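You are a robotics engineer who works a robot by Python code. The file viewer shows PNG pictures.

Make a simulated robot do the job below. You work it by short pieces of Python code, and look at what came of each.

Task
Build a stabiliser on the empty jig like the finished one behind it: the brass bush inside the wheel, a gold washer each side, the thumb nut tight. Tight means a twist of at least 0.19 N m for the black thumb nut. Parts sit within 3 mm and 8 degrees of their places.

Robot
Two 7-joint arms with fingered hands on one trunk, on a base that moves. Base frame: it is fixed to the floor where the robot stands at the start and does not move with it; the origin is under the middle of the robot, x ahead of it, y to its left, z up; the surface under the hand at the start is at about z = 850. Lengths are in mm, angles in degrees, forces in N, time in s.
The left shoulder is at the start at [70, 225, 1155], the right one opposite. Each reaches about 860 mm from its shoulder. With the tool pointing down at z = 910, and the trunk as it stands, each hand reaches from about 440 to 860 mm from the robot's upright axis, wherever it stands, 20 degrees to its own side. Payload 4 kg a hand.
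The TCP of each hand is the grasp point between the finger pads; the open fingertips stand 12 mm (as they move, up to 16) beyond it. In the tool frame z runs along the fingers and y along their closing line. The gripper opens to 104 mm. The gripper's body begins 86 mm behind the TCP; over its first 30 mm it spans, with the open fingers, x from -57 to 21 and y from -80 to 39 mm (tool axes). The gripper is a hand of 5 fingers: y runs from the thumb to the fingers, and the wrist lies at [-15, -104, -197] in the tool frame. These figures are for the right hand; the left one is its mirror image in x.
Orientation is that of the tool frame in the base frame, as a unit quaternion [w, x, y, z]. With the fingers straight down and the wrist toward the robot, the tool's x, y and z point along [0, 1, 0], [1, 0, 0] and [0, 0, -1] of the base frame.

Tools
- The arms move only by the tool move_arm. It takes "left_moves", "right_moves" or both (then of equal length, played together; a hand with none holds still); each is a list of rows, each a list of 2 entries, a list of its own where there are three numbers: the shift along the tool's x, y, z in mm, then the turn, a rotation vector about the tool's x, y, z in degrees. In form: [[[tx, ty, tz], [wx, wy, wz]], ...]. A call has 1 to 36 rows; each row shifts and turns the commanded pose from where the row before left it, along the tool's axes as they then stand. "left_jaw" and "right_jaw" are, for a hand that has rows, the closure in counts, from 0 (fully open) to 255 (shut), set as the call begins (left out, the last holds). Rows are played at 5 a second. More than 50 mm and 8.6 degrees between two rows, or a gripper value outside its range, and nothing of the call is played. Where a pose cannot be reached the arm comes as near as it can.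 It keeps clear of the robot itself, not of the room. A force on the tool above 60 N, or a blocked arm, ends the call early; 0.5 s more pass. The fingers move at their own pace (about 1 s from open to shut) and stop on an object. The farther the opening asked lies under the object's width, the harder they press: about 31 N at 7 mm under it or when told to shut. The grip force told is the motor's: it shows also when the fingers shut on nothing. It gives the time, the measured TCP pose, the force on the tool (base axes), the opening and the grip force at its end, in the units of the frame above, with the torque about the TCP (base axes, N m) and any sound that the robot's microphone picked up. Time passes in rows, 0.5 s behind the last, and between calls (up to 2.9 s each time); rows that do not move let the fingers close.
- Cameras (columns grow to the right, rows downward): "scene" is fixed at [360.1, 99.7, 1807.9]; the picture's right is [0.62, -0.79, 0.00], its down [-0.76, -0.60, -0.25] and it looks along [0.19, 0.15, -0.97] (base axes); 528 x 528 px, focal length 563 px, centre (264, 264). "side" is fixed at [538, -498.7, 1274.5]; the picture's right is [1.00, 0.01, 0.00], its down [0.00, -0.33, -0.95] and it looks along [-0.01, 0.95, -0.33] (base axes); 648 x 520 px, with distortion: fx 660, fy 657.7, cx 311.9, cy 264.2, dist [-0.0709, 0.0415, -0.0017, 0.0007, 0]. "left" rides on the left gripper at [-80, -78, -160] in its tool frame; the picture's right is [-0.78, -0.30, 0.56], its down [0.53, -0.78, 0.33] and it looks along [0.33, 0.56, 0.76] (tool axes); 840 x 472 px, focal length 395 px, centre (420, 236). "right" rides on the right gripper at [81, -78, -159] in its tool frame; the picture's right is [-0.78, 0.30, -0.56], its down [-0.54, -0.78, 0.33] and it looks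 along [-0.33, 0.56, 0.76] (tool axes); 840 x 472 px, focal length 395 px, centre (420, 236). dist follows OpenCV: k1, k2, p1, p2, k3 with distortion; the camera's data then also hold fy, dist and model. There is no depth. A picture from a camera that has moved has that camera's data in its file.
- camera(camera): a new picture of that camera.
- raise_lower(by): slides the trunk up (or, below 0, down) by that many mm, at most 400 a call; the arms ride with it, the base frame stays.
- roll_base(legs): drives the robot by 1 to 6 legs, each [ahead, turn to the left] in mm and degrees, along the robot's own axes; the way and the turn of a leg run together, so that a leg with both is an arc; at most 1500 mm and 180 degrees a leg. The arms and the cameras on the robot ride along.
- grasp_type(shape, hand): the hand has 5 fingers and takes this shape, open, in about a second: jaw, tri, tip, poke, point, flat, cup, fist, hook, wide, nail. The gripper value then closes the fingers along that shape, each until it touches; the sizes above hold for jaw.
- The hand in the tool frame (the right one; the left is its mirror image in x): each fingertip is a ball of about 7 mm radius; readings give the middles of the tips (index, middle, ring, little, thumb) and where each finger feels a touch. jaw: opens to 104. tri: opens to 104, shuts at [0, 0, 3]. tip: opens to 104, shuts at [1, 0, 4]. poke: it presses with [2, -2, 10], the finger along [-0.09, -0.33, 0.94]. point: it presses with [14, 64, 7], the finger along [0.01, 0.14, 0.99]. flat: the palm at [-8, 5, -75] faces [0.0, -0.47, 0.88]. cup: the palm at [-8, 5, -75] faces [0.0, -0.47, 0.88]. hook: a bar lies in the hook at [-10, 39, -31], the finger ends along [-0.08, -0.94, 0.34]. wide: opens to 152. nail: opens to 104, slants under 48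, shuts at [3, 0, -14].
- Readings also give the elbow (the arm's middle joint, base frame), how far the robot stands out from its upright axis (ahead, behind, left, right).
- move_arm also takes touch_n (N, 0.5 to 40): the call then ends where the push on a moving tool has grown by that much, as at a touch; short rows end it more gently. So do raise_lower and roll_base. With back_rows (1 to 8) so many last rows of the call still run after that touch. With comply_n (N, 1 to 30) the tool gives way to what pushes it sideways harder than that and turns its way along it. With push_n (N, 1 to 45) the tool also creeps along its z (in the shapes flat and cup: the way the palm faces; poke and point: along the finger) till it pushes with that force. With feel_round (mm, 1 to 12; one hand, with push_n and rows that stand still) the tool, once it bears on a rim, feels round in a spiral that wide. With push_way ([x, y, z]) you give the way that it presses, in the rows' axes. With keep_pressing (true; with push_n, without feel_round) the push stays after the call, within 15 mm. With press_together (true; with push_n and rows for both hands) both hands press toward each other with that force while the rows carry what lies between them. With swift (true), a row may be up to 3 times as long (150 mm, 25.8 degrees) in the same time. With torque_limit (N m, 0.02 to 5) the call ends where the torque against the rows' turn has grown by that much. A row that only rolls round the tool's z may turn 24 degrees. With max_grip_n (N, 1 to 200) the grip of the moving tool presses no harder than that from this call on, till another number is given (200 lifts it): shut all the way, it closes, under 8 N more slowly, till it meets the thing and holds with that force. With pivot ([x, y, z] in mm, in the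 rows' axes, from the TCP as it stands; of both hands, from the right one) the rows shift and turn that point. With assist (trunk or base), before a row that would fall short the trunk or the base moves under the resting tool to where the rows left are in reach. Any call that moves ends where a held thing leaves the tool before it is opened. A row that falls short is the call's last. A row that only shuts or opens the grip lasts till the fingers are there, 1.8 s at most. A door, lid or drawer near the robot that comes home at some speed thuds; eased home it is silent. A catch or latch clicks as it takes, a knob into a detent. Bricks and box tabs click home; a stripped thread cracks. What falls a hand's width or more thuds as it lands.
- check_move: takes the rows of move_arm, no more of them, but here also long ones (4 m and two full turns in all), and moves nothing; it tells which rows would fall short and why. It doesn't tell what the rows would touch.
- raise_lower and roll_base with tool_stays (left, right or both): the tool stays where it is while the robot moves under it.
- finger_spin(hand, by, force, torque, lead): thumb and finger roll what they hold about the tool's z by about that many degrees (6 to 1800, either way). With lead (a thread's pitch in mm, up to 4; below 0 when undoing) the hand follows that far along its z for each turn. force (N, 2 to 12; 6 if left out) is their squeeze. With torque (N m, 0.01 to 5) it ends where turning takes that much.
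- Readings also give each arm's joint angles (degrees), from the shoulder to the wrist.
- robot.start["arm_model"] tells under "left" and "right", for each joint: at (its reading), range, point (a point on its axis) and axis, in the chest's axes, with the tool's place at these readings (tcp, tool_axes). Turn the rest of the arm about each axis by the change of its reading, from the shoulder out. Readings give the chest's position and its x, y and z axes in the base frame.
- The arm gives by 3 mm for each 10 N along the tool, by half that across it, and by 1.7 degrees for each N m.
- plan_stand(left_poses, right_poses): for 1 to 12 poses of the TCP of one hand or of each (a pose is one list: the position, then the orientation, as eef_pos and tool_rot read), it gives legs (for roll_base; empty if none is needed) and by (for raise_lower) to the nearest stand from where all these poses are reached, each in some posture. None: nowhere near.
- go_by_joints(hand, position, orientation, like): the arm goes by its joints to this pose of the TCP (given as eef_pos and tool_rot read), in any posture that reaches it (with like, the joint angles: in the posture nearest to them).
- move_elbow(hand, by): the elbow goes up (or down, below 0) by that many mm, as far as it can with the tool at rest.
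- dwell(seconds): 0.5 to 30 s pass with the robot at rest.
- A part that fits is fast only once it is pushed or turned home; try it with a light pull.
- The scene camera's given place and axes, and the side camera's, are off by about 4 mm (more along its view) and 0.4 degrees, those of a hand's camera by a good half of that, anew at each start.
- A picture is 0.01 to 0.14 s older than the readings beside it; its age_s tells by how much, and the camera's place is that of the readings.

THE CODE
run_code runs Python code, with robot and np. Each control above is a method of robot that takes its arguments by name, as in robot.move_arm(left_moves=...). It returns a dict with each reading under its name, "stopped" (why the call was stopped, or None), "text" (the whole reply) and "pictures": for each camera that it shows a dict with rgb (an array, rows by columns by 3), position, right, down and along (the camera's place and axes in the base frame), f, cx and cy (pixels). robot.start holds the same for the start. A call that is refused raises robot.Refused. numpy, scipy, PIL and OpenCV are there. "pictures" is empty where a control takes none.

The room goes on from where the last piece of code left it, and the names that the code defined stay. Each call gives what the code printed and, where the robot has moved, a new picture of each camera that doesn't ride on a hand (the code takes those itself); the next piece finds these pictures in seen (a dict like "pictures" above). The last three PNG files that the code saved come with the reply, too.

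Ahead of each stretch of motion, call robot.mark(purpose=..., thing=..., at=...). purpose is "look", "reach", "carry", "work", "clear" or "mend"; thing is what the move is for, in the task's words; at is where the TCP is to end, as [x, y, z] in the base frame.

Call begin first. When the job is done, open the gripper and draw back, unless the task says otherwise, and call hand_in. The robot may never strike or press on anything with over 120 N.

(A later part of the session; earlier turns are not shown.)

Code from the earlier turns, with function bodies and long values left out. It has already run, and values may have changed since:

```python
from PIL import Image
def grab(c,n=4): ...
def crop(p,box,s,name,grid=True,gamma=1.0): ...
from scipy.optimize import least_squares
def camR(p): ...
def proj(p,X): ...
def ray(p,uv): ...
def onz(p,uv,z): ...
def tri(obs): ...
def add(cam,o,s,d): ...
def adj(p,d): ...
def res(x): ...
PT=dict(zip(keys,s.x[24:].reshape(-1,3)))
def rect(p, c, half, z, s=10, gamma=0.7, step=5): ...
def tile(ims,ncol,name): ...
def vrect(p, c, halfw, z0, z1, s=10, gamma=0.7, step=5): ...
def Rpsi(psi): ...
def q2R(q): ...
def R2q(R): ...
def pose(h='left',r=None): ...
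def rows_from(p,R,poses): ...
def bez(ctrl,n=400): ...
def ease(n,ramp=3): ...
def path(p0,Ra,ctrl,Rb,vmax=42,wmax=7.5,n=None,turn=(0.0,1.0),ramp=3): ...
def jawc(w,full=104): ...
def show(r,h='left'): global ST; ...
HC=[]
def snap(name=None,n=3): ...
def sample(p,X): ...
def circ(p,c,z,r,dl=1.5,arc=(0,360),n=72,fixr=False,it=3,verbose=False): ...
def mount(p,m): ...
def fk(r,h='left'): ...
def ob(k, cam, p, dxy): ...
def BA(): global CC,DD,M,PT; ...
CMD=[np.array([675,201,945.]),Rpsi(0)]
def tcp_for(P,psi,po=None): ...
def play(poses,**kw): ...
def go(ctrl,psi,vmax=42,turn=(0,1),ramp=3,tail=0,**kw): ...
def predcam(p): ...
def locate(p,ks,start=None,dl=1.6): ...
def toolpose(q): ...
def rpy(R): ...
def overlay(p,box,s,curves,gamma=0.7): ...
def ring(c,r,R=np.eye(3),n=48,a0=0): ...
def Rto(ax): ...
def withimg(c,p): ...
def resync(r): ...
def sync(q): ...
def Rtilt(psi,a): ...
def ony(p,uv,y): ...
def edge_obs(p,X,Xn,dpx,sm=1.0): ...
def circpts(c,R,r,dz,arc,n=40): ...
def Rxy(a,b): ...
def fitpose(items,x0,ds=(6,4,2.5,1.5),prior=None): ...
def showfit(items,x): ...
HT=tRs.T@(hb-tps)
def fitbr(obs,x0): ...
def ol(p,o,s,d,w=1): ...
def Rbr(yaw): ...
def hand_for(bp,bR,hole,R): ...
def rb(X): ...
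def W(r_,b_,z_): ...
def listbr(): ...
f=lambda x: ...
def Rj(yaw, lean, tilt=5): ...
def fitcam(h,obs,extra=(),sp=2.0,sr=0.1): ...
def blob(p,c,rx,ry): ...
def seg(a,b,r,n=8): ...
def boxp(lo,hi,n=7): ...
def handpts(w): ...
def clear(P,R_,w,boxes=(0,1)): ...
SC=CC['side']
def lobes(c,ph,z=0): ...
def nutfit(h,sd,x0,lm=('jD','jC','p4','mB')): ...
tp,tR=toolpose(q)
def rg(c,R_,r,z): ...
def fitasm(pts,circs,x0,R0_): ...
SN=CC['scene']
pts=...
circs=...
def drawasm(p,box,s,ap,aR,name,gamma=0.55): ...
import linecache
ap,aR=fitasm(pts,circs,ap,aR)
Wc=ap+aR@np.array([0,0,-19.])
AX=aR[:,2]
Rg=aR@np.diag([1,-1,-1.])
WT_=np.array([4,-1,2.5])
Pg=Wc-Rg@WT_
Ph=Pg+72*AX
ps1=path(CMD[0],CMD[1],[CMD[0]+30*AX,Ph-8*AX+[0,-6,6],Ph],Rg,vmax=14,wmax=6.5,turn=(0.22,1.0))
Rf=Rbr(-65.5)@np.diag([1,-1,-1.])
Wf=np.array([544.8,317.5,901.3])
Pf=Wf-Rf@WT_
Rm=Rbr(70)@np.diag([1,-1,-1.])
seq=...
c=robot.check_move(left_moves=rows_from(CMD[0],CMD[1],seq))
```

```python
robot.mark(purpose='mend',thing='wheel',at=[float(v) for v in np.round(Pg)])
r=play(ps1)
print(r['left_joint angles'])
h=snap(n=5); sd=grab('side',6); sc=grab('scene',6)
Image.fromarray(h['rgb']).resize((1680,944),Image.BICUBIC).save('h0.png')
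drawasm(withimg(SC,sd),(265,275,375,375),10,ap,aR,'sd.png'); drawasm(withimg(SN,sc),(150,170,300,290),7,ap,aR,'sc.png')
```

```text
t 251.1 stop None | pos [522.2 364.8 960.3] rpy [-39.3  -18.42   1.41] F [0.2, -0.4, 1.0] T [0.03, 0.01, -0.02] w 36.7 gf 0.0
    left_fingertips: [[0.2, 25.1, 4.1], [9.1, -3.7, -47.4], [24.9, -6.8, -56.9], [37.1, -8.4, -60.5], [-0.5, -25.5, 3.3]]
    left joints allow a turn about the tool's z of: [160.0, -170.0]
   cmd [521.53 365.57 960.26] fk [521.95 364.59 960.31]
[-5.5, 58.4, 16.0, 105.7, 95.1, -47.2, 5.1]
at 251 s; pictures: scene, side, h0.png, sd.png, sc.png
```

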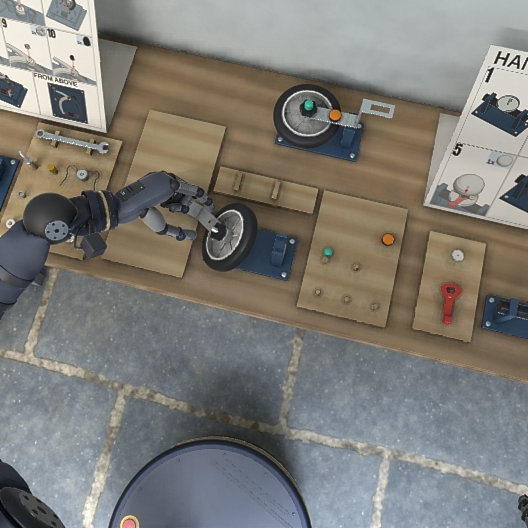

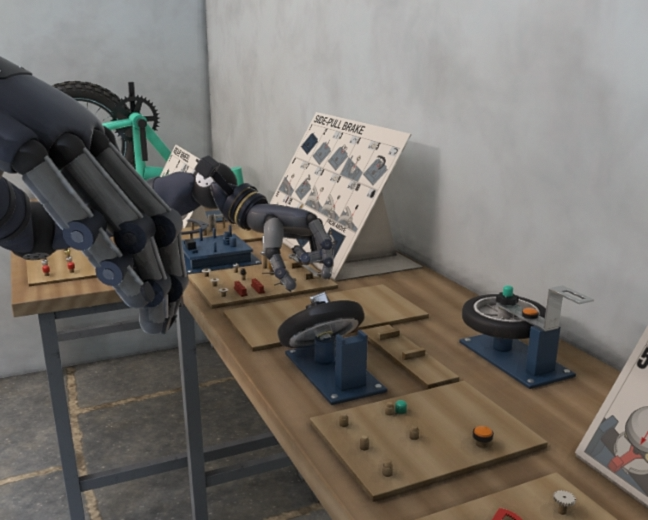

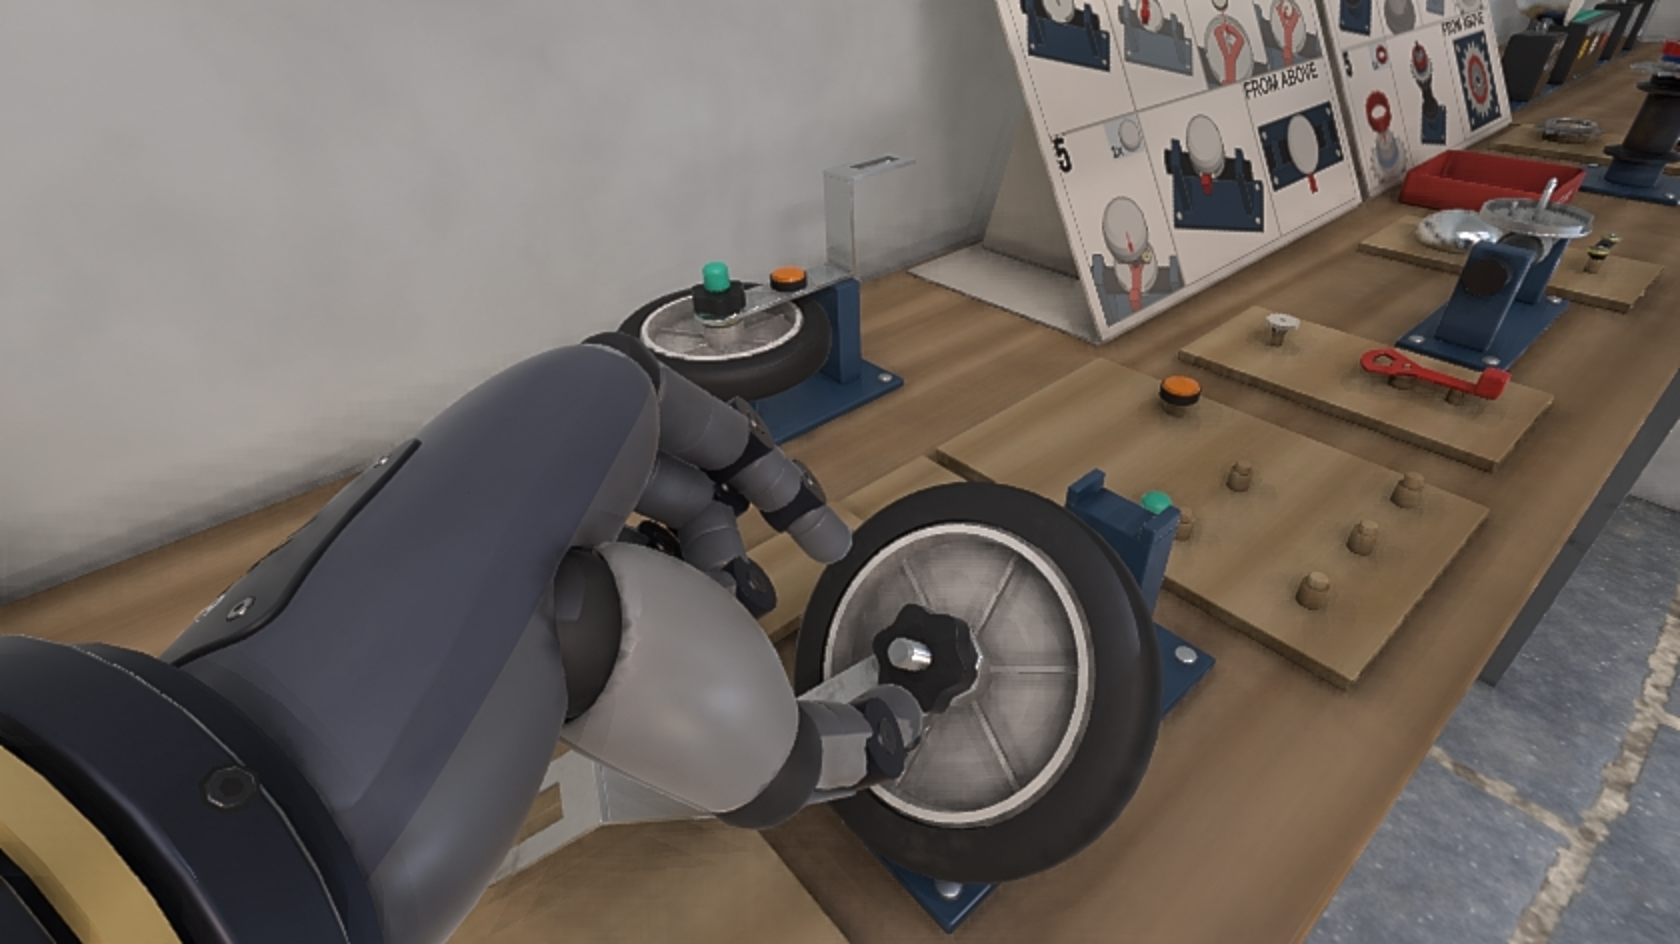

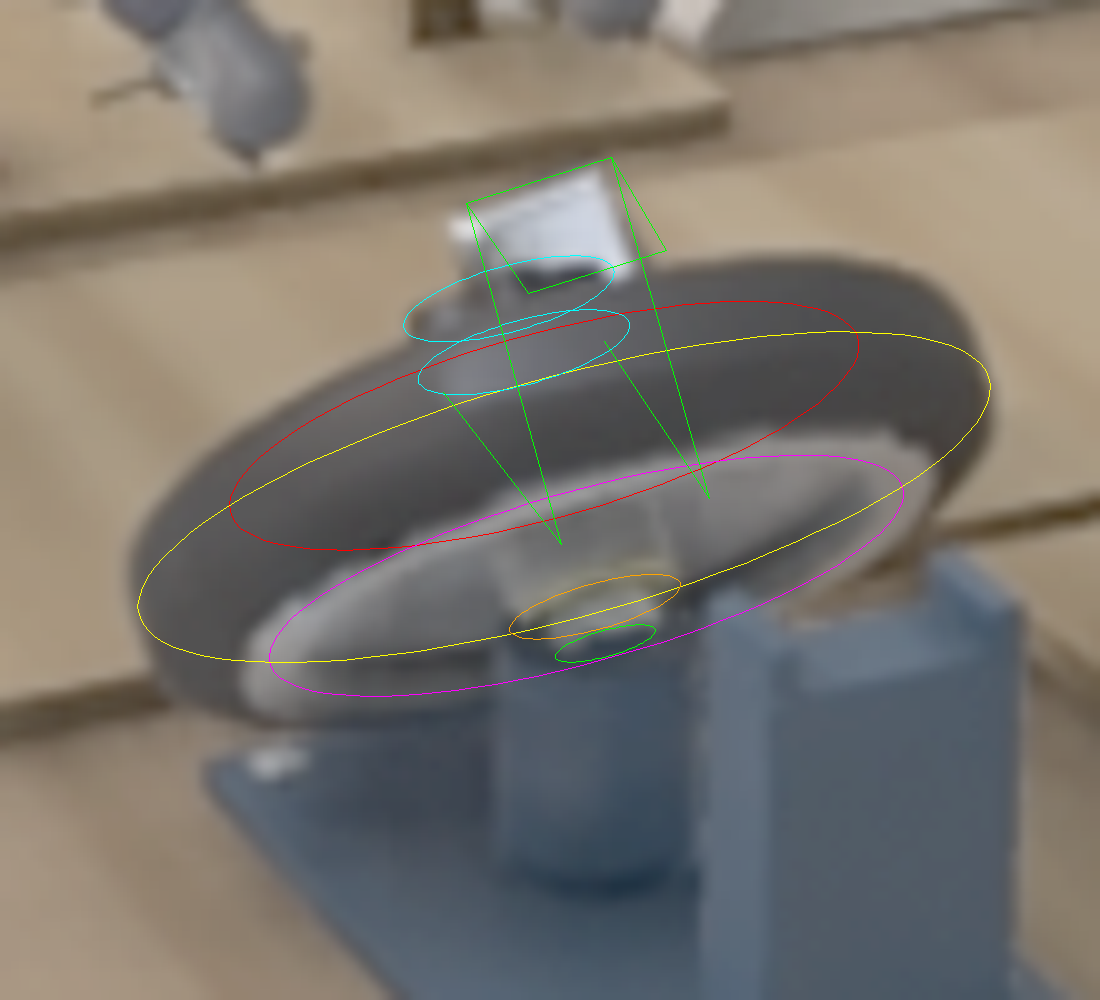

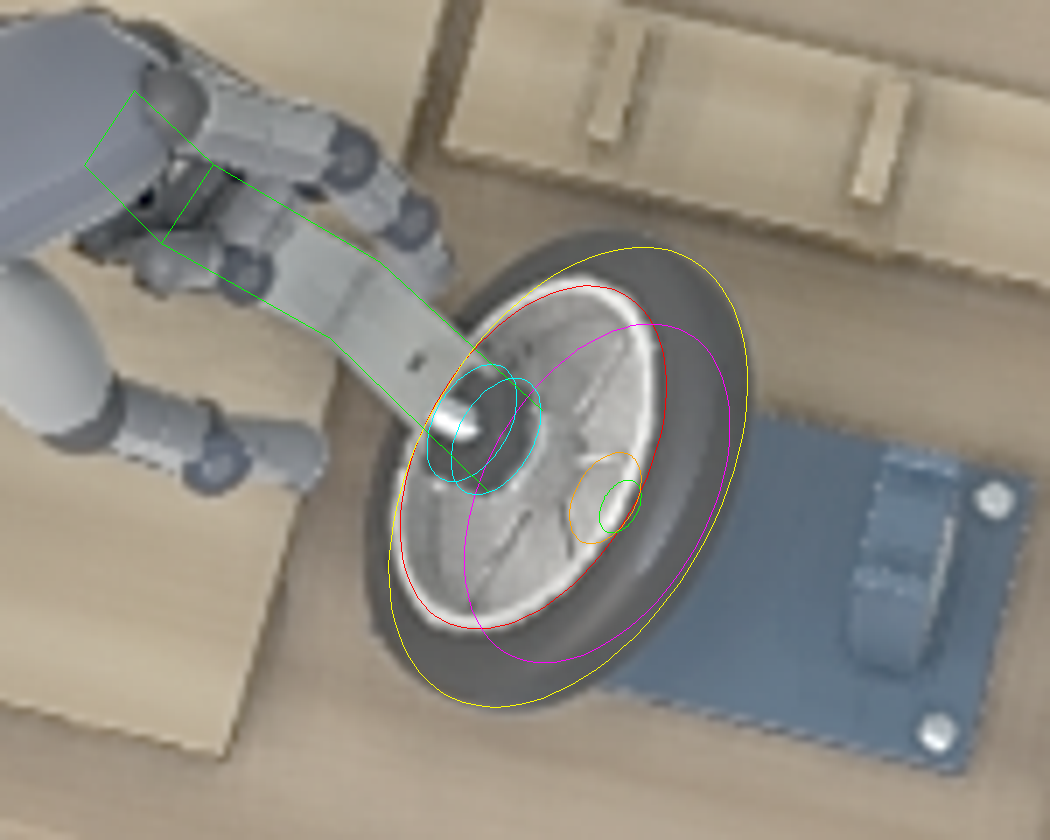

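```python
r=show(robot.grasp_type(shape='wide',hand='left'))
h=snap(n=5); sd=grab('side',6); sc=grab('scene',6)
q=fitcam(h,[(PT['jD'],np.array([1187,654])/2),(PT['mD'],np.array([885,378])/2),(PT['refl'],np.array([1180,385])/2),(PT['jB'],np.array([950,887])/2),(PT['p1'],np.array([1317,579])/2),(PT['mrefl'],np.array([788,273])/2)],sp=3,sr=0.12)
tp,tR=toolpose(q); print(tp,rpy(tR),CMD[0],rpy(CMD[1]))
def fitwheel(items,c0,R0_,ds=(4,2.5,1.5,1.5),pts=()):
    x=np.r_[c0,0,0]
    RR=lambda y: R0_@Rxy(*y[3:5])
    for d in ds:
        ob=[edge_obs(p,circpts(x[:3],RR(x),r_,dz,arc),circpts(x[:3],RR(x),r_,dz,arc),d if p['f']<500 else max(d/2,1.0)) for p,r_,dz,arc,wt in items]
        def f(y):
            o=[wt*ok*((proj(p,circpts(y[:3],RR(y),r_,dz,arc))-e)*nr).sum(1) for (p,r_,dz,arc,wt),(e,nr,ok) in zip(items,ob)]
            o+=[(proj(p,y[:3]+RR(y)@np.array(X))-uv)*w for p,X,uv,w in pts]
            return np.concatenate(o)
        s=least_squares(f,x,loss='cauchy',f_scale=0.4); x=s.x
    print('centre',x[:3],'axis',RR(x)[:,2],'tilt',np.degrees(np.arccos(RR(x)[2,2])),'med',np.median(np.abs(s.fun))); return x[:3],RR(x)
hp=lambda u,v: np.array([u,v])/2
circs=[(q,44.65,-7,[hp(*v) for v in [(960,522),(1030,545),(1080,610),(1093,670),(1075,745),(1030,805),(960,826),(880,795),(822,660),(840,590),(890,535)]],1),
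       (SN,44.65,-7,[np.array([150,170])+np.array(v)/7 for v in [(580,276),(640,300),(659,380),(630,490),(560,590),(470,632),(410,600),(397,520),(500,305)]],1.5)]
pts=[(q,(0,0,22.5),hp(901,653),1),(q,'tBL',hp(604,823),0.5)]+ol(SC,np.array([265-.4,275]),10,{'tFL':(603,168)},1)+ol(SN,np.array([150,170]),7,{'S':(417,361)},1)
ap,aR=fitasm(pts,circs,ap,aR)
drawasm(q,(380,220,600,460),4,ap,aR,'h.png'); drawasm(withimg(SC,sd),(255,265,385,375),8,ap,aR,'sd.png'); drawasm(withimg(SN,sc),(130,150,300,290),6,ap,aR,'sc.png')
```

```text
t 252.0 stop None | pos [522.3 364.6 960.1] rpy [-39.24 -18.3    1.52] F [0.3, 0.0, -0.5] T [0.0, -0.03, -0.01] w 147.1 gf 0.0
    left_fingertips: [[-4.2, 82.8, -13.5], [11.1, 80.2, -11.8], [26.4, 73.7, -11.5], [47.4, 68.2, -28.3], [-0.7, -81.9, -12.6]]
d [ 0.09  3.12  0.16  0.05 -0.01 -0.15] res [-0.4  0.6 -0.2 -0.4  0.5  0.3 -0.1 -0.4  0.5 -0.  -0.1  0.1]
[520.84 368.28 960.03] [-39.32 -18.3    1.27] [521.53 365.57 960.26] [-39.61 -18.42   1.67]
hole [535.44 335.5  915.49] ZYX [ 76.45  36.21 -27.42] axis [-0.32  0.62  0.72] res [-0.2  0.5 -0.9  0.  -0.9 -1.3 -0.4 -0.5  0.1  0.2 -0.2  0.3 -0.2  2.6  2.   0.3  1.   2.4  3.3  0.   2.3  1.4  0.  -0.1  0.8  1.7  0.1  0.1]
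at 252 s; pictures: scene, side, h.png, sd.png, sc.png
```

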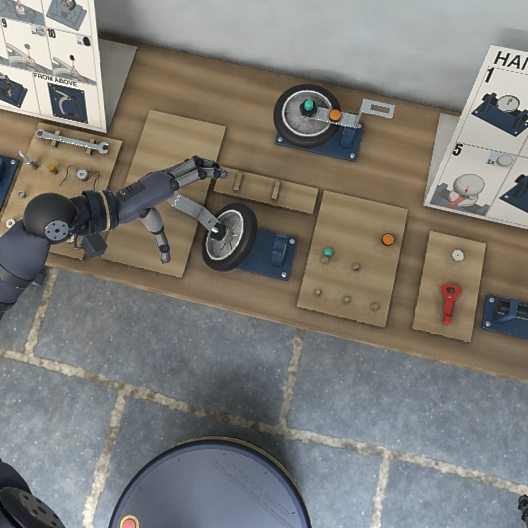

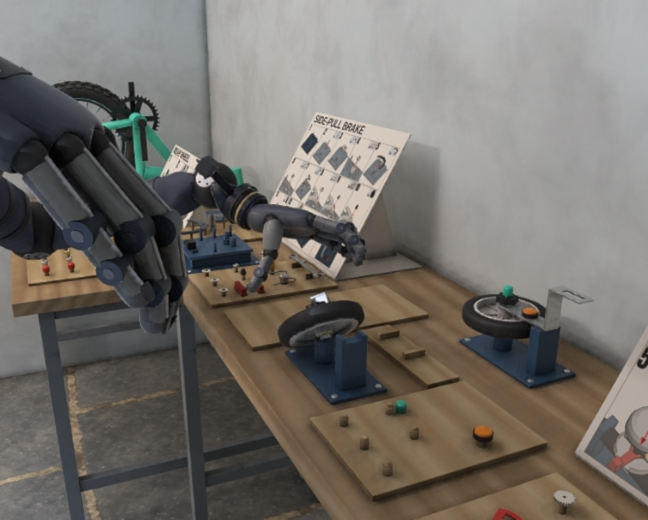

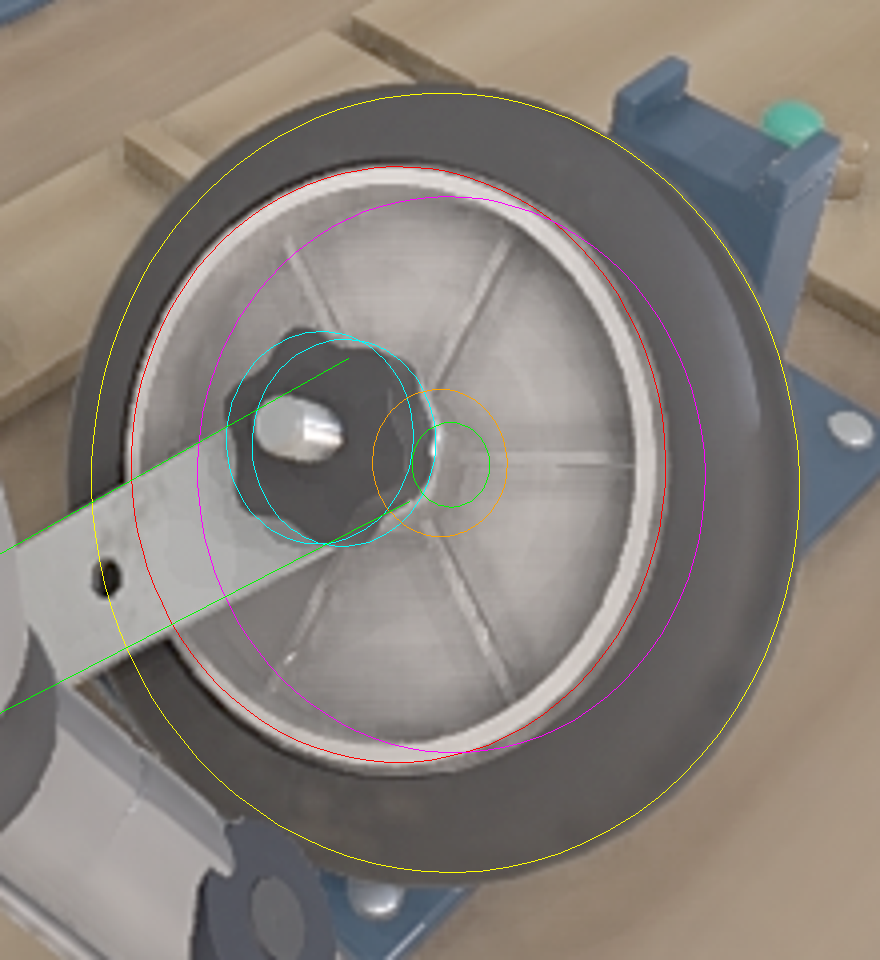

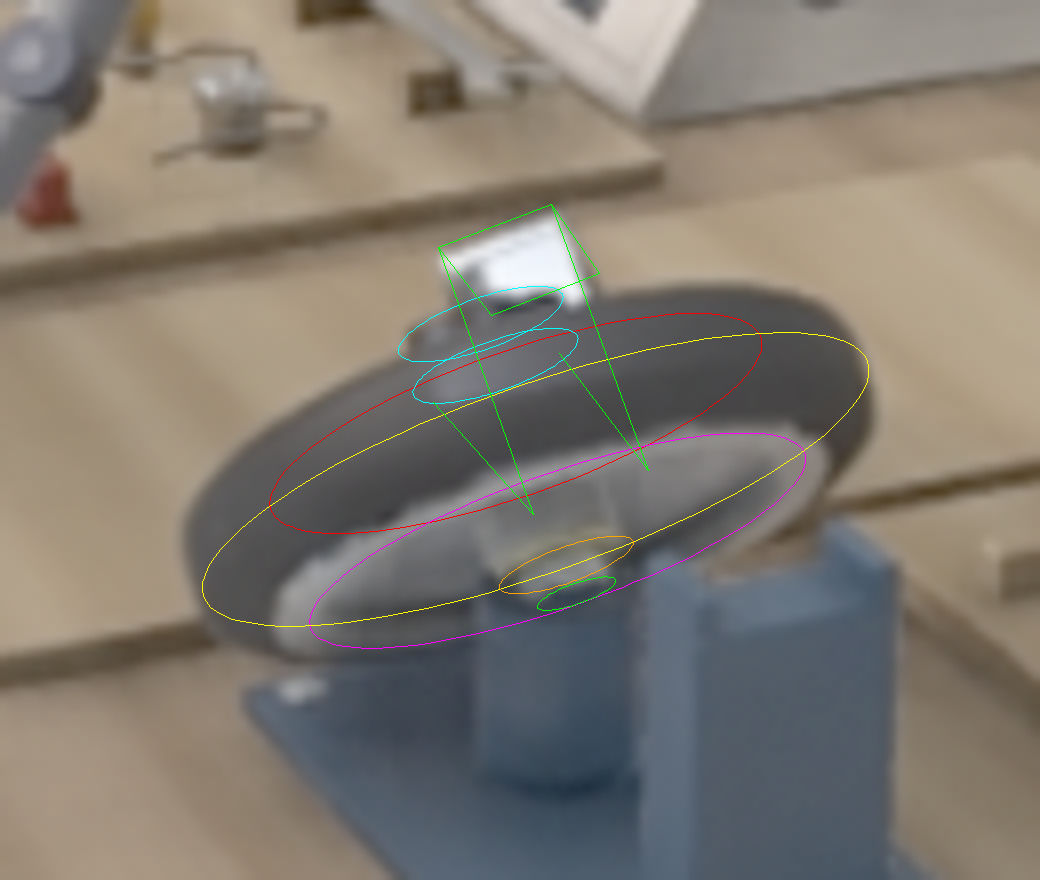

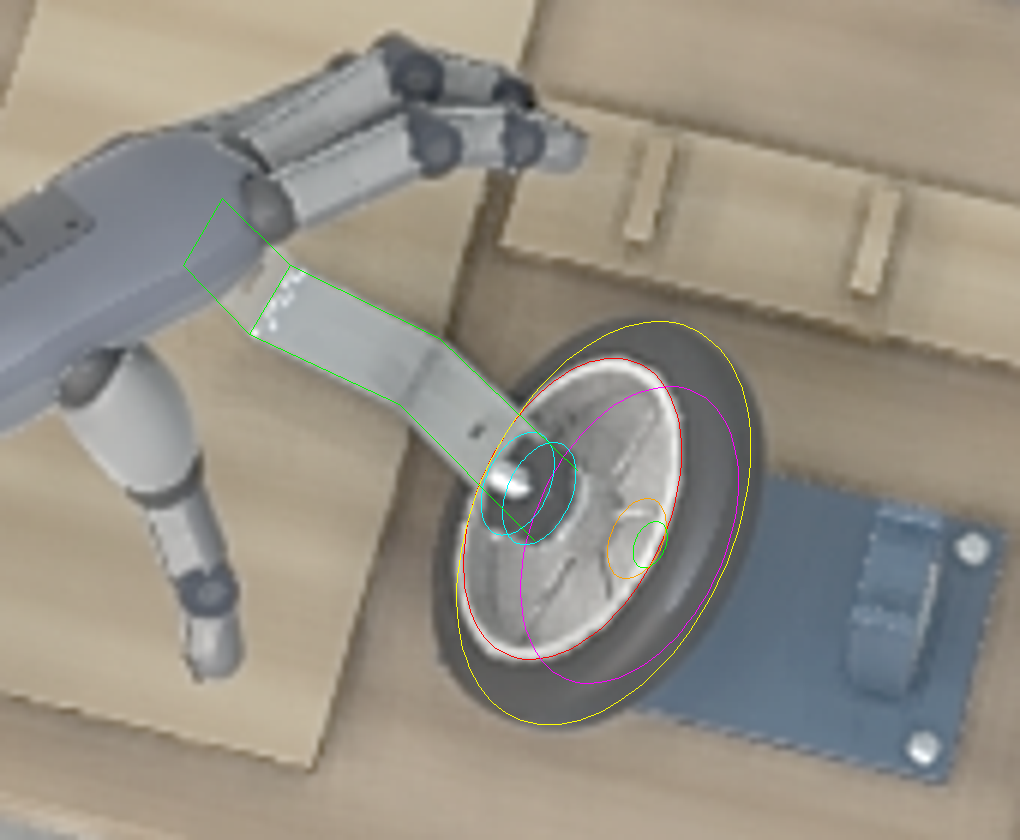

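```python
SS=withimg(SC,sd); SNs=withimg(SN,sc)
it=[(q,44.65,0,(30,330),1),(q,41.9,0,(30,330),1),(SNs,44.65,0,(40,320),1)]
c_,R_=fitwheel(it,ap+aR@[0,0,-7],aR)
Wc=c_-12*R_[:,2]; AX=R_[:,2]; print(Wc,ap+aR@[0,0,-19])
Rg=R_@np.diag([1,-1,-1.])
CMD[0],CMD[1]=tp.copy(),tR.copy()
Pg=Wc-Rg@WT_
print(CMD[1].T@(Pg-CMD[0]))
r=play(path(CMD[0],CMD[1],[Pg+45*AX,Pg],Rg,vmax=14,turn=(0,0.5)),left_jaw=jawc(140,152),touch_n=4)
h=snap(n=5); sd=grab('side',6); sc=grab('scene',6)
Image.fromarray(h['rgb']).resize((1680,944),Image.BICUBIC).save('h0.png')
drawasm(withimg(SC,sd),(245,255,395,385),7,ap,aR,'sd.png'); drawasm(withimg(SN,sc),(150,160,300,300),7,ap,aR,'sc.png')
```

```text
centre [537.92 332.   910.06] axis [-0.3   0.63  0.72] tilt 44.20511307135211 med 0.09251151496397789
[541.46 324.42 901.46] [541.61 323.77 901.88]
[ 0.88  1.11 73.31]
t 255.6 stop None | pos [542.3 319.8 906.1] rpy [-40.16 -20.76   2.58] F [0.5, -1.2, 0.9] T [-0.03, -0.01, -0.01] w 140.3 gf 0.1
    left_fingertips: [[-5.8, 76.4, -9.2], [10.9, 76.3, -7.6], [26.3, 78.6, -12.0], [44.7, 73.3, -31.7], [-0.1, -78.3, -8.9]]
    left joints allow a turn about the tool's z of: [170.0, -160.0]
   cmd [540.88 322.94 906.01] fk [542.79 318.78 906.06]
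at 256 s; pictures: scene, side, h0.png, sd.png, sc.png
```

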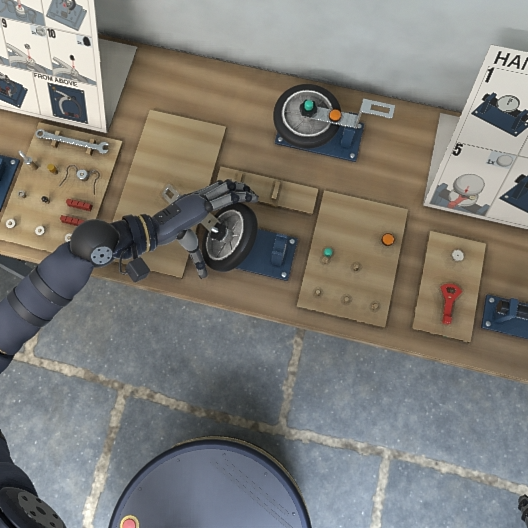

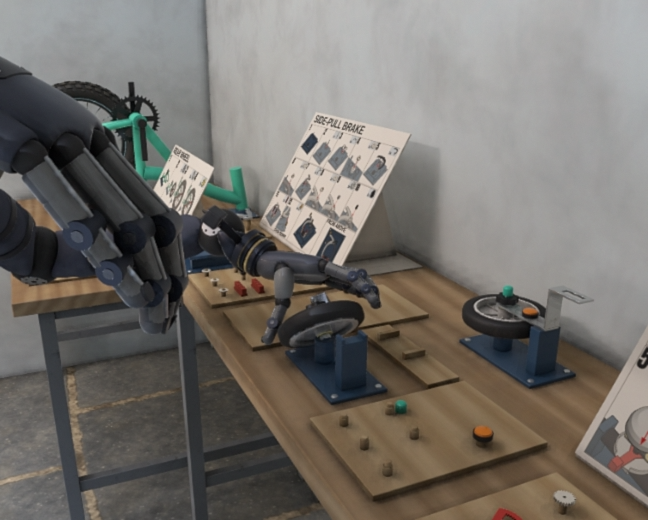

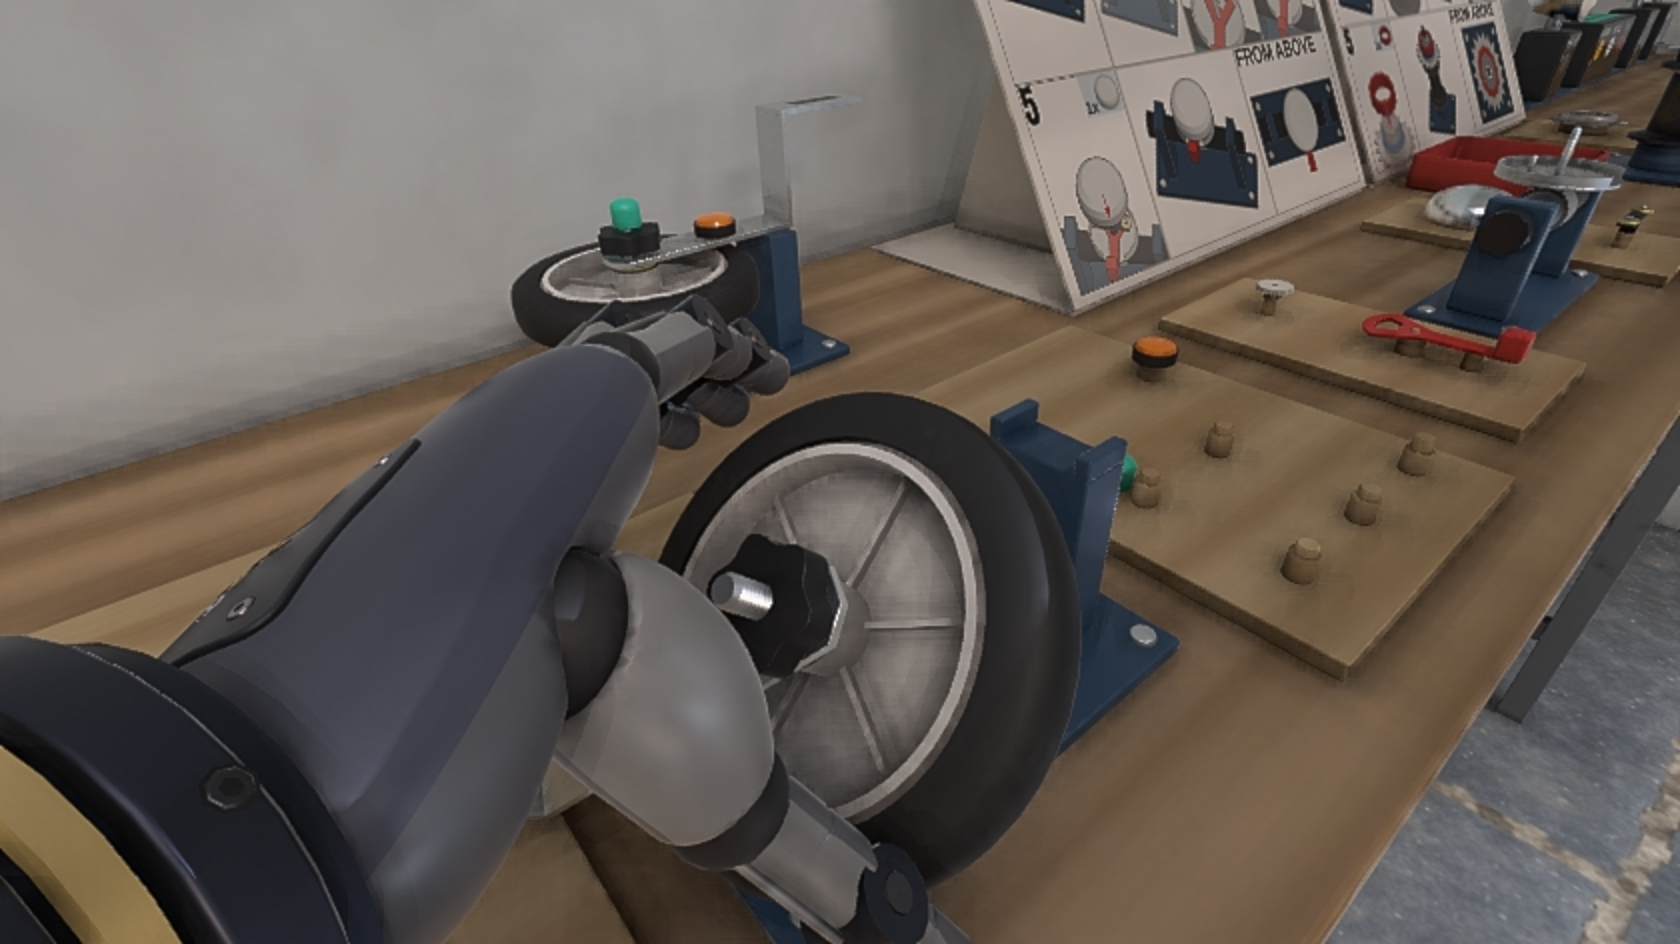

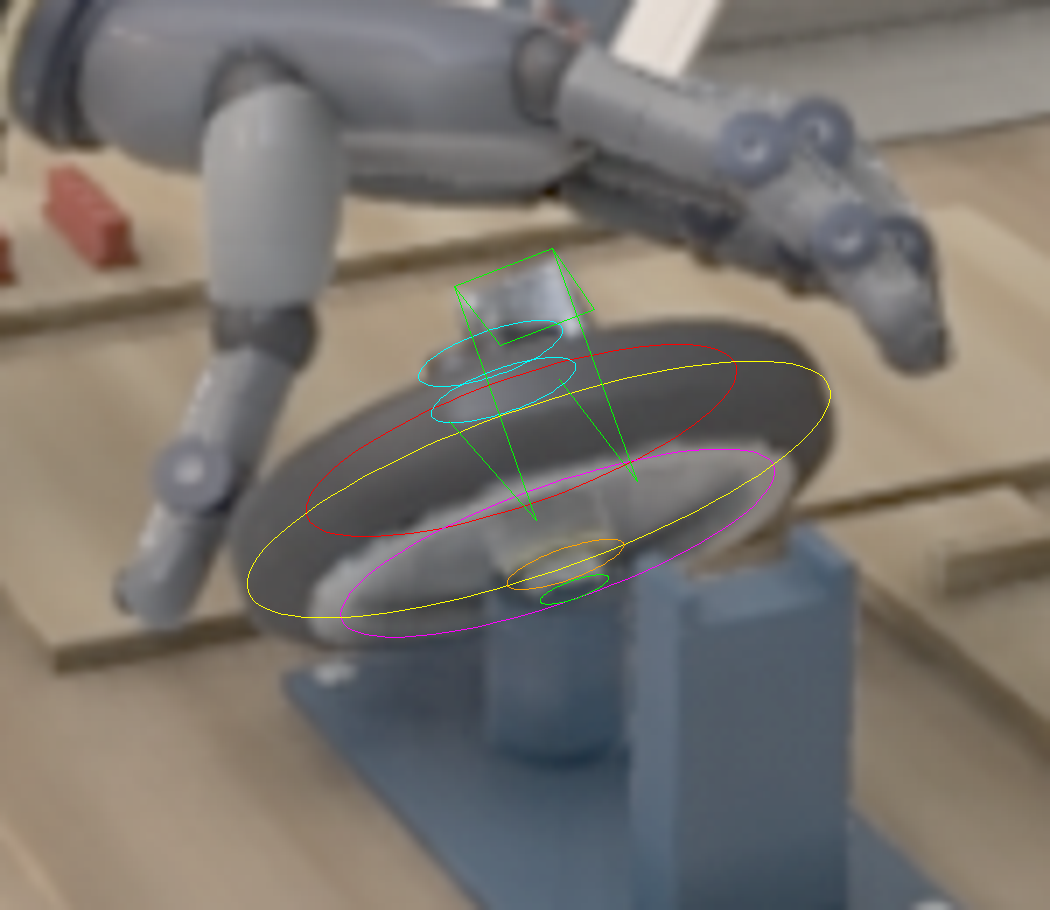

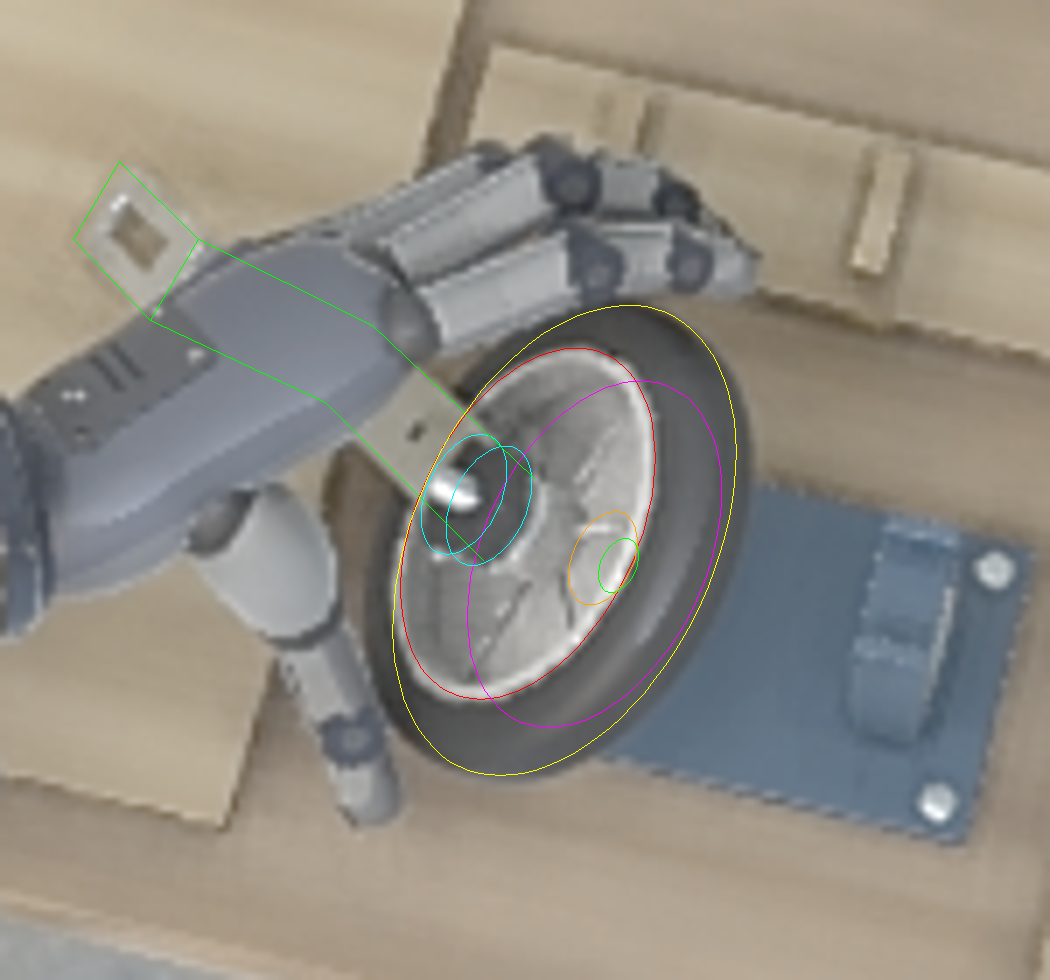

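```python
q=fitcam(h,[(PT['jD'],hp(1143,635)),(PT['mD'],hp(829,343)),(PT['refl'],hp(1155,347)),(PT['p1'],hp(1307,547)),(PT['mrefl'],hp(714,220))],sp=3,sr=0.12)
tp,tR=toolpose(q); print(tp,rpy(tR),CMD[0],rpy(CMD[1]))
SS=withimg(SC,sd); SNs=withimg(SN,sc)
it=[(q,44.65,0,(70,320),1),(q,41.9,0,(70,320),1),(SNs,44.65,0,(40,320),1)]
c_,R_=fitwheel(it,c_,R_)
Wc=c_-12*R_[:,2]; print('wheel in tool',tR.T@(Wc-tp),'axis in tool',tR.T@R_[:,2])
for nm,a,b in (('thumb',(245+158/7,255+590/7),(150+370/7,160+795/7)),('index',(245+912/7,255+340/7),(150+728/7,160+272/7))):
    X=tri([(SC,np.array(a)-[.4,0]),(SN,np.array(b))]); print(nm,R_.T@(X-Wc),tR.T@(X-tp))
```

```text
d [-1.07  1.89 -0.67  0.03  0.02 -0.  ] res [ 0.  -0.1 -0.2  0.5  0.3  0.  -0.1  0.  -0.  -0.3]
[540.7  322.41 905.97] [-40.3  -20.68   2.62] [540.88 322.94 906.01] [-40.04 -20.56   2.38]
centre [537.2  332.02 910.39] axis [-0.29  0.64  0.71] tilt 44.43411029397609 med 0.09210222513675556
wheel in tool [ 4.04 -1.36  1.71] axis in tool [ 0.  0. -1.]
thumb [-3.   76.83  6.19] [  1.18 -78.16  -4.86]
index [ -3.9  -77.78   2.91] [ 0.01 76.43 -0.83]
at 256 s; pictures: none, as the robot has not moved
```

```python
CMD[0],CMD[1]=tp.copy(),tR.copy()
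Pc=tp+tR@np.array([0,0,0.5])
r=play([(Pc,tR)]*3,left_jaw=255,max_grip_n=30)
h=snap(n=5); sd=grab('side',6); sc=grab('scene',6)
Image.fromarray(h['rgb']).resize((1680,944),Image.BICUBIC).save('h0.png')
drawasm(withimg(SC,sd),(245,255,395,385),7,ap,aR,'sd.png'); drawasm(withimg(SN,sc),(150,160,300,300),7,ap,aR,'sc.png')
```

```text
t 257.8 stop None | pos [542.5 321.  906.5] rpy [-40.27 -20.77   2.79] F [-2.9, 5.0, 4.0] T [-0.04, 0.03, -0.05] w 108.7 gf 30.0
    left_mean force: [-1.41, 3.74, 2.63]
    left_fingertips: [[-6.2, 65.8, -0.6], [12.4, 62.9, 3.5], [27.6, 59.5, 0.1], [43.6, 53.2, -17.2], [-3.0, -66.8, -1.7]]
    left_touch: [[-6.2, 59.3, -11.0], [10.5, 59.4, 2.7], [26.0, 56.1, -0.7], -, [-2.8, -59.0, -11.0]]
    left joints allow a turn about the tool's z of: [170.0, -160.0]
   cmd [540.85 322.09 905.61] fk [541.1  321.67 908.32]
at 258 s; pictures: scene, side, h0.png, sd.png, sc.png
```

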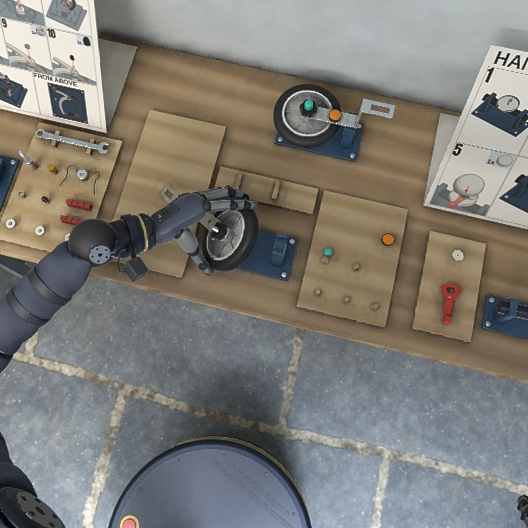

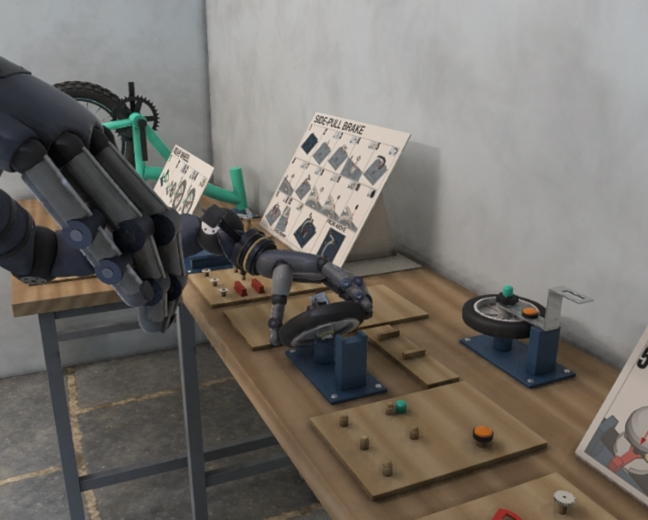

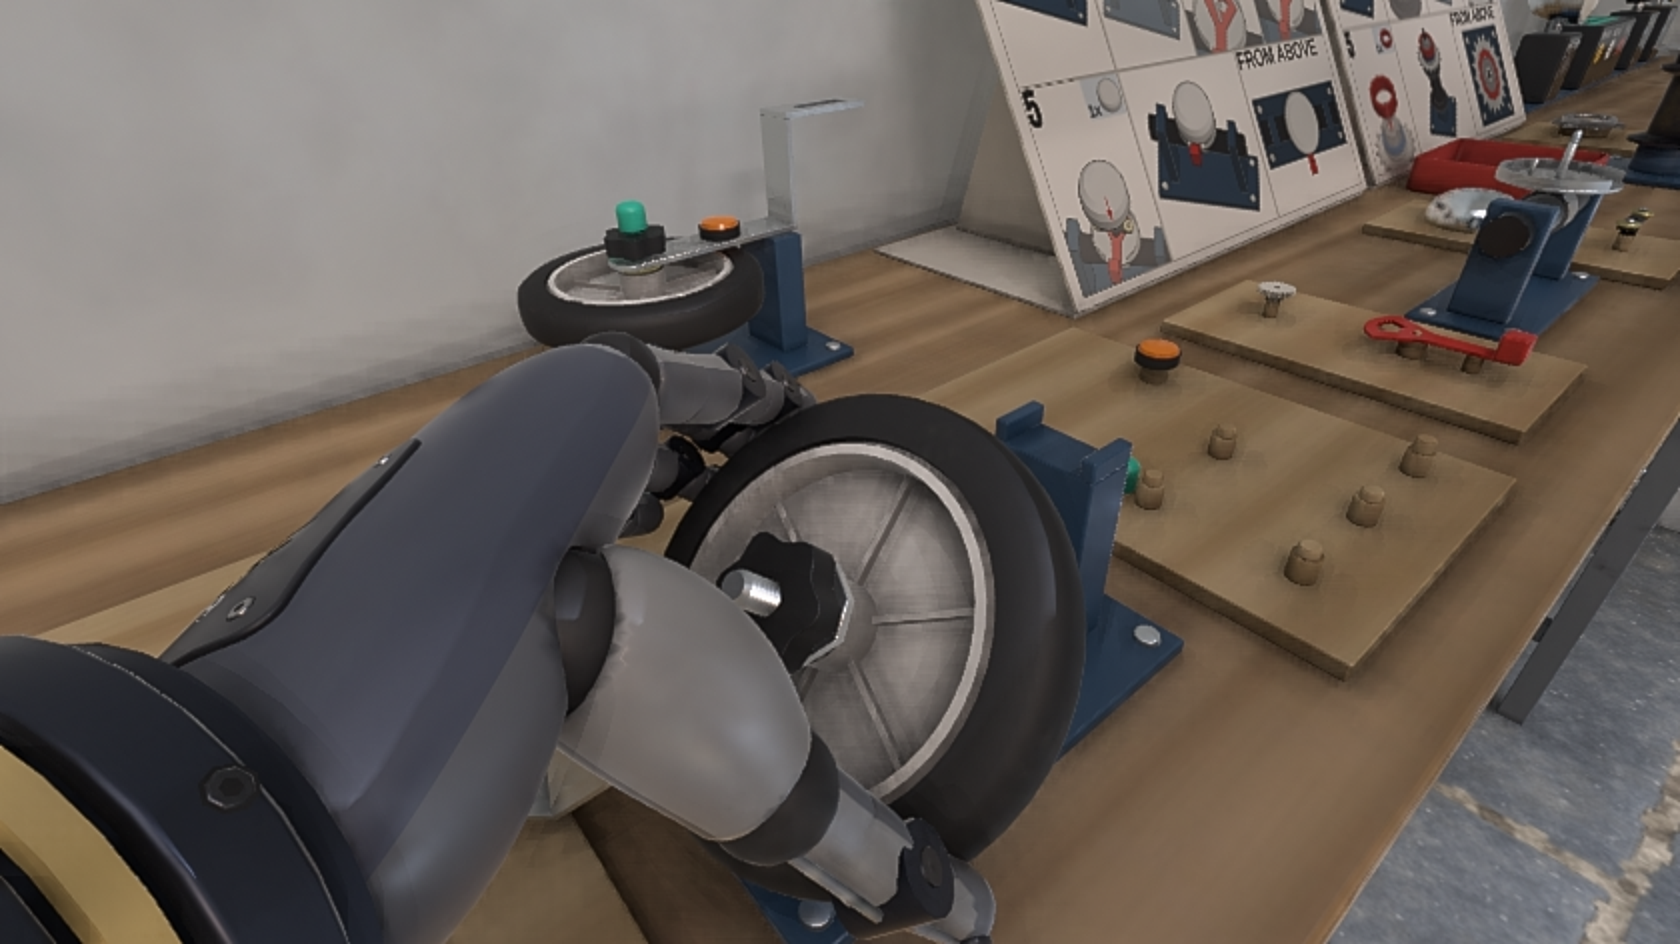

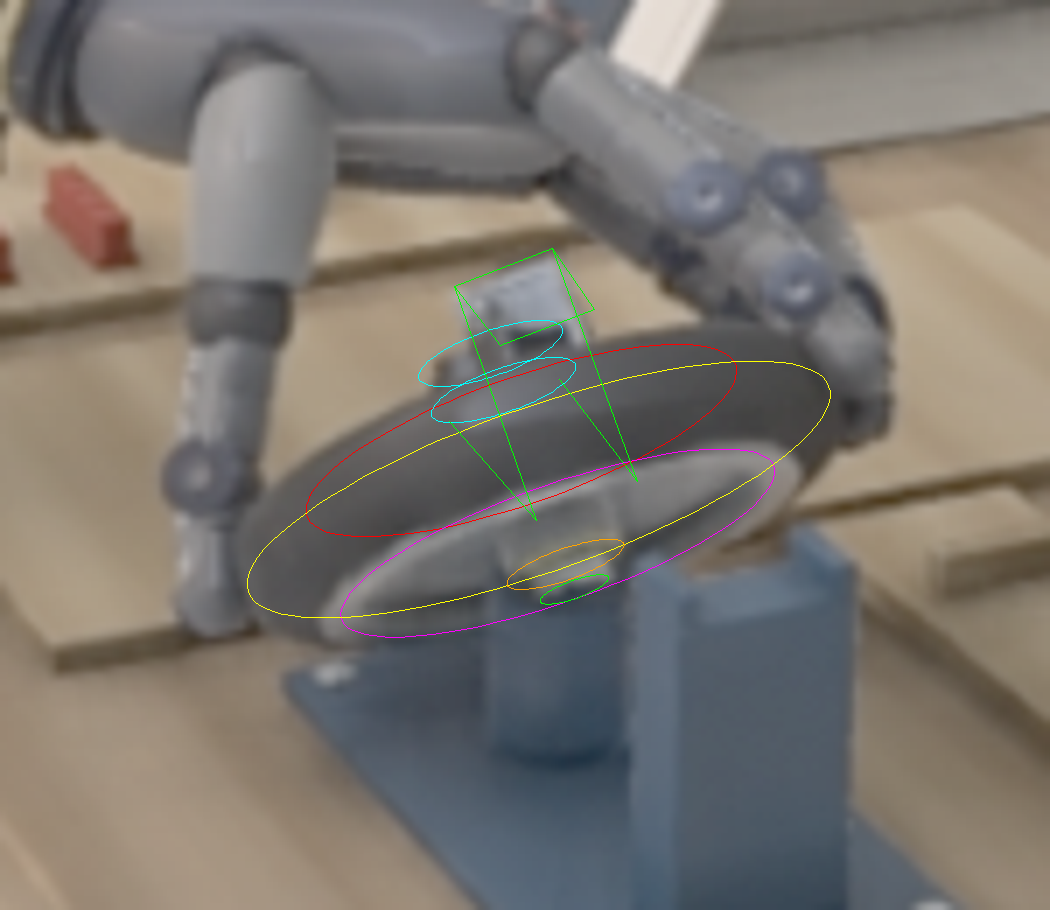

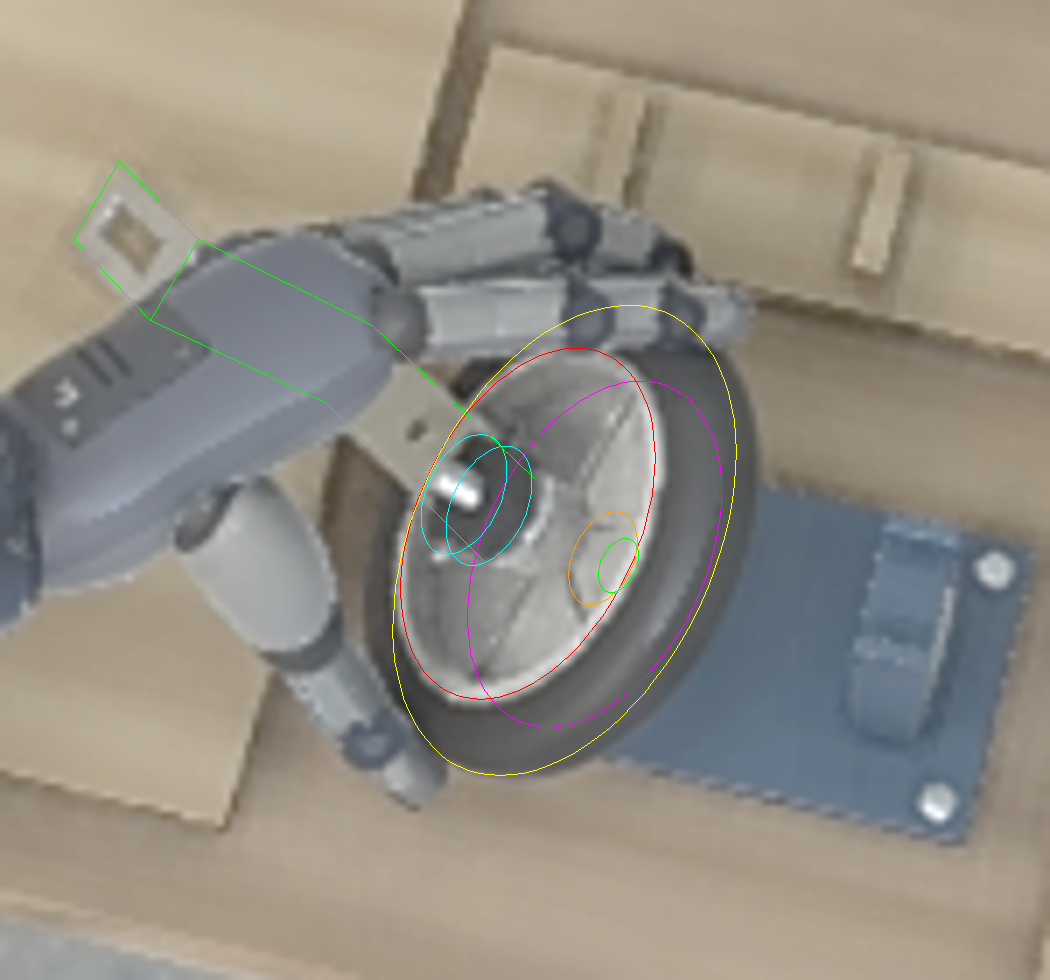

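```python
robot.mark(purpose='mend',thing='wheel',at=[546,313,945])
p0=CMD[0].copy(); dv=0.5*AX+np.array([0,0,0.6]); dv/=np.linalg.norm(dv)
r=play([(p0+dv*z,CMD[1]) for z in (2,5,8,11,13,13,13)])
h=snap(n=5); sd=grab('side',8); sc=grab('scene',6)
Image.fromarray(h['rgb']).resize((1680,944),Image.BICUBIC).save('h0.png')
crop(sd,(265,270,385,365),9,'sd.png',gamma=0.5); crop(sd,(308,315,342,345),30,'sd2.png',gamma=0.6)
```

```text
t 259.5 stop None | pos [539.6 323.  918.1] rpy [-40.51 -20.68   2.8 ] F [-0.5, 0.1, -2.8] T [-0.06, -0.01, -0.01] w 107.7 gf 30.4
    left_mean force: [0.14, 0.33, -2.95]
    left_fingertips: [[-7.0, 65.8, -0.1], [10.5, 62.4, 3.4], [27.6, 59.5, 0.1], [43.6, 53.2, -17.2], [1.4, -67.8, -1.9]]
    left_touch: [[-6.2, 58.9, -11.1], [11.4, 58.7, 2.9], [25.3, 55.7, 0.2], -, [0.8, -59.8, -9.6]]
    left joints allow a turn about the tool's z of: [170.0, -160.0]
   cmd [538.97 326.12 917.83] fk [540.72 322.37 918.06]
at 260 s; pictures: scene, side, h0.png, sd.png, sd2.png
```

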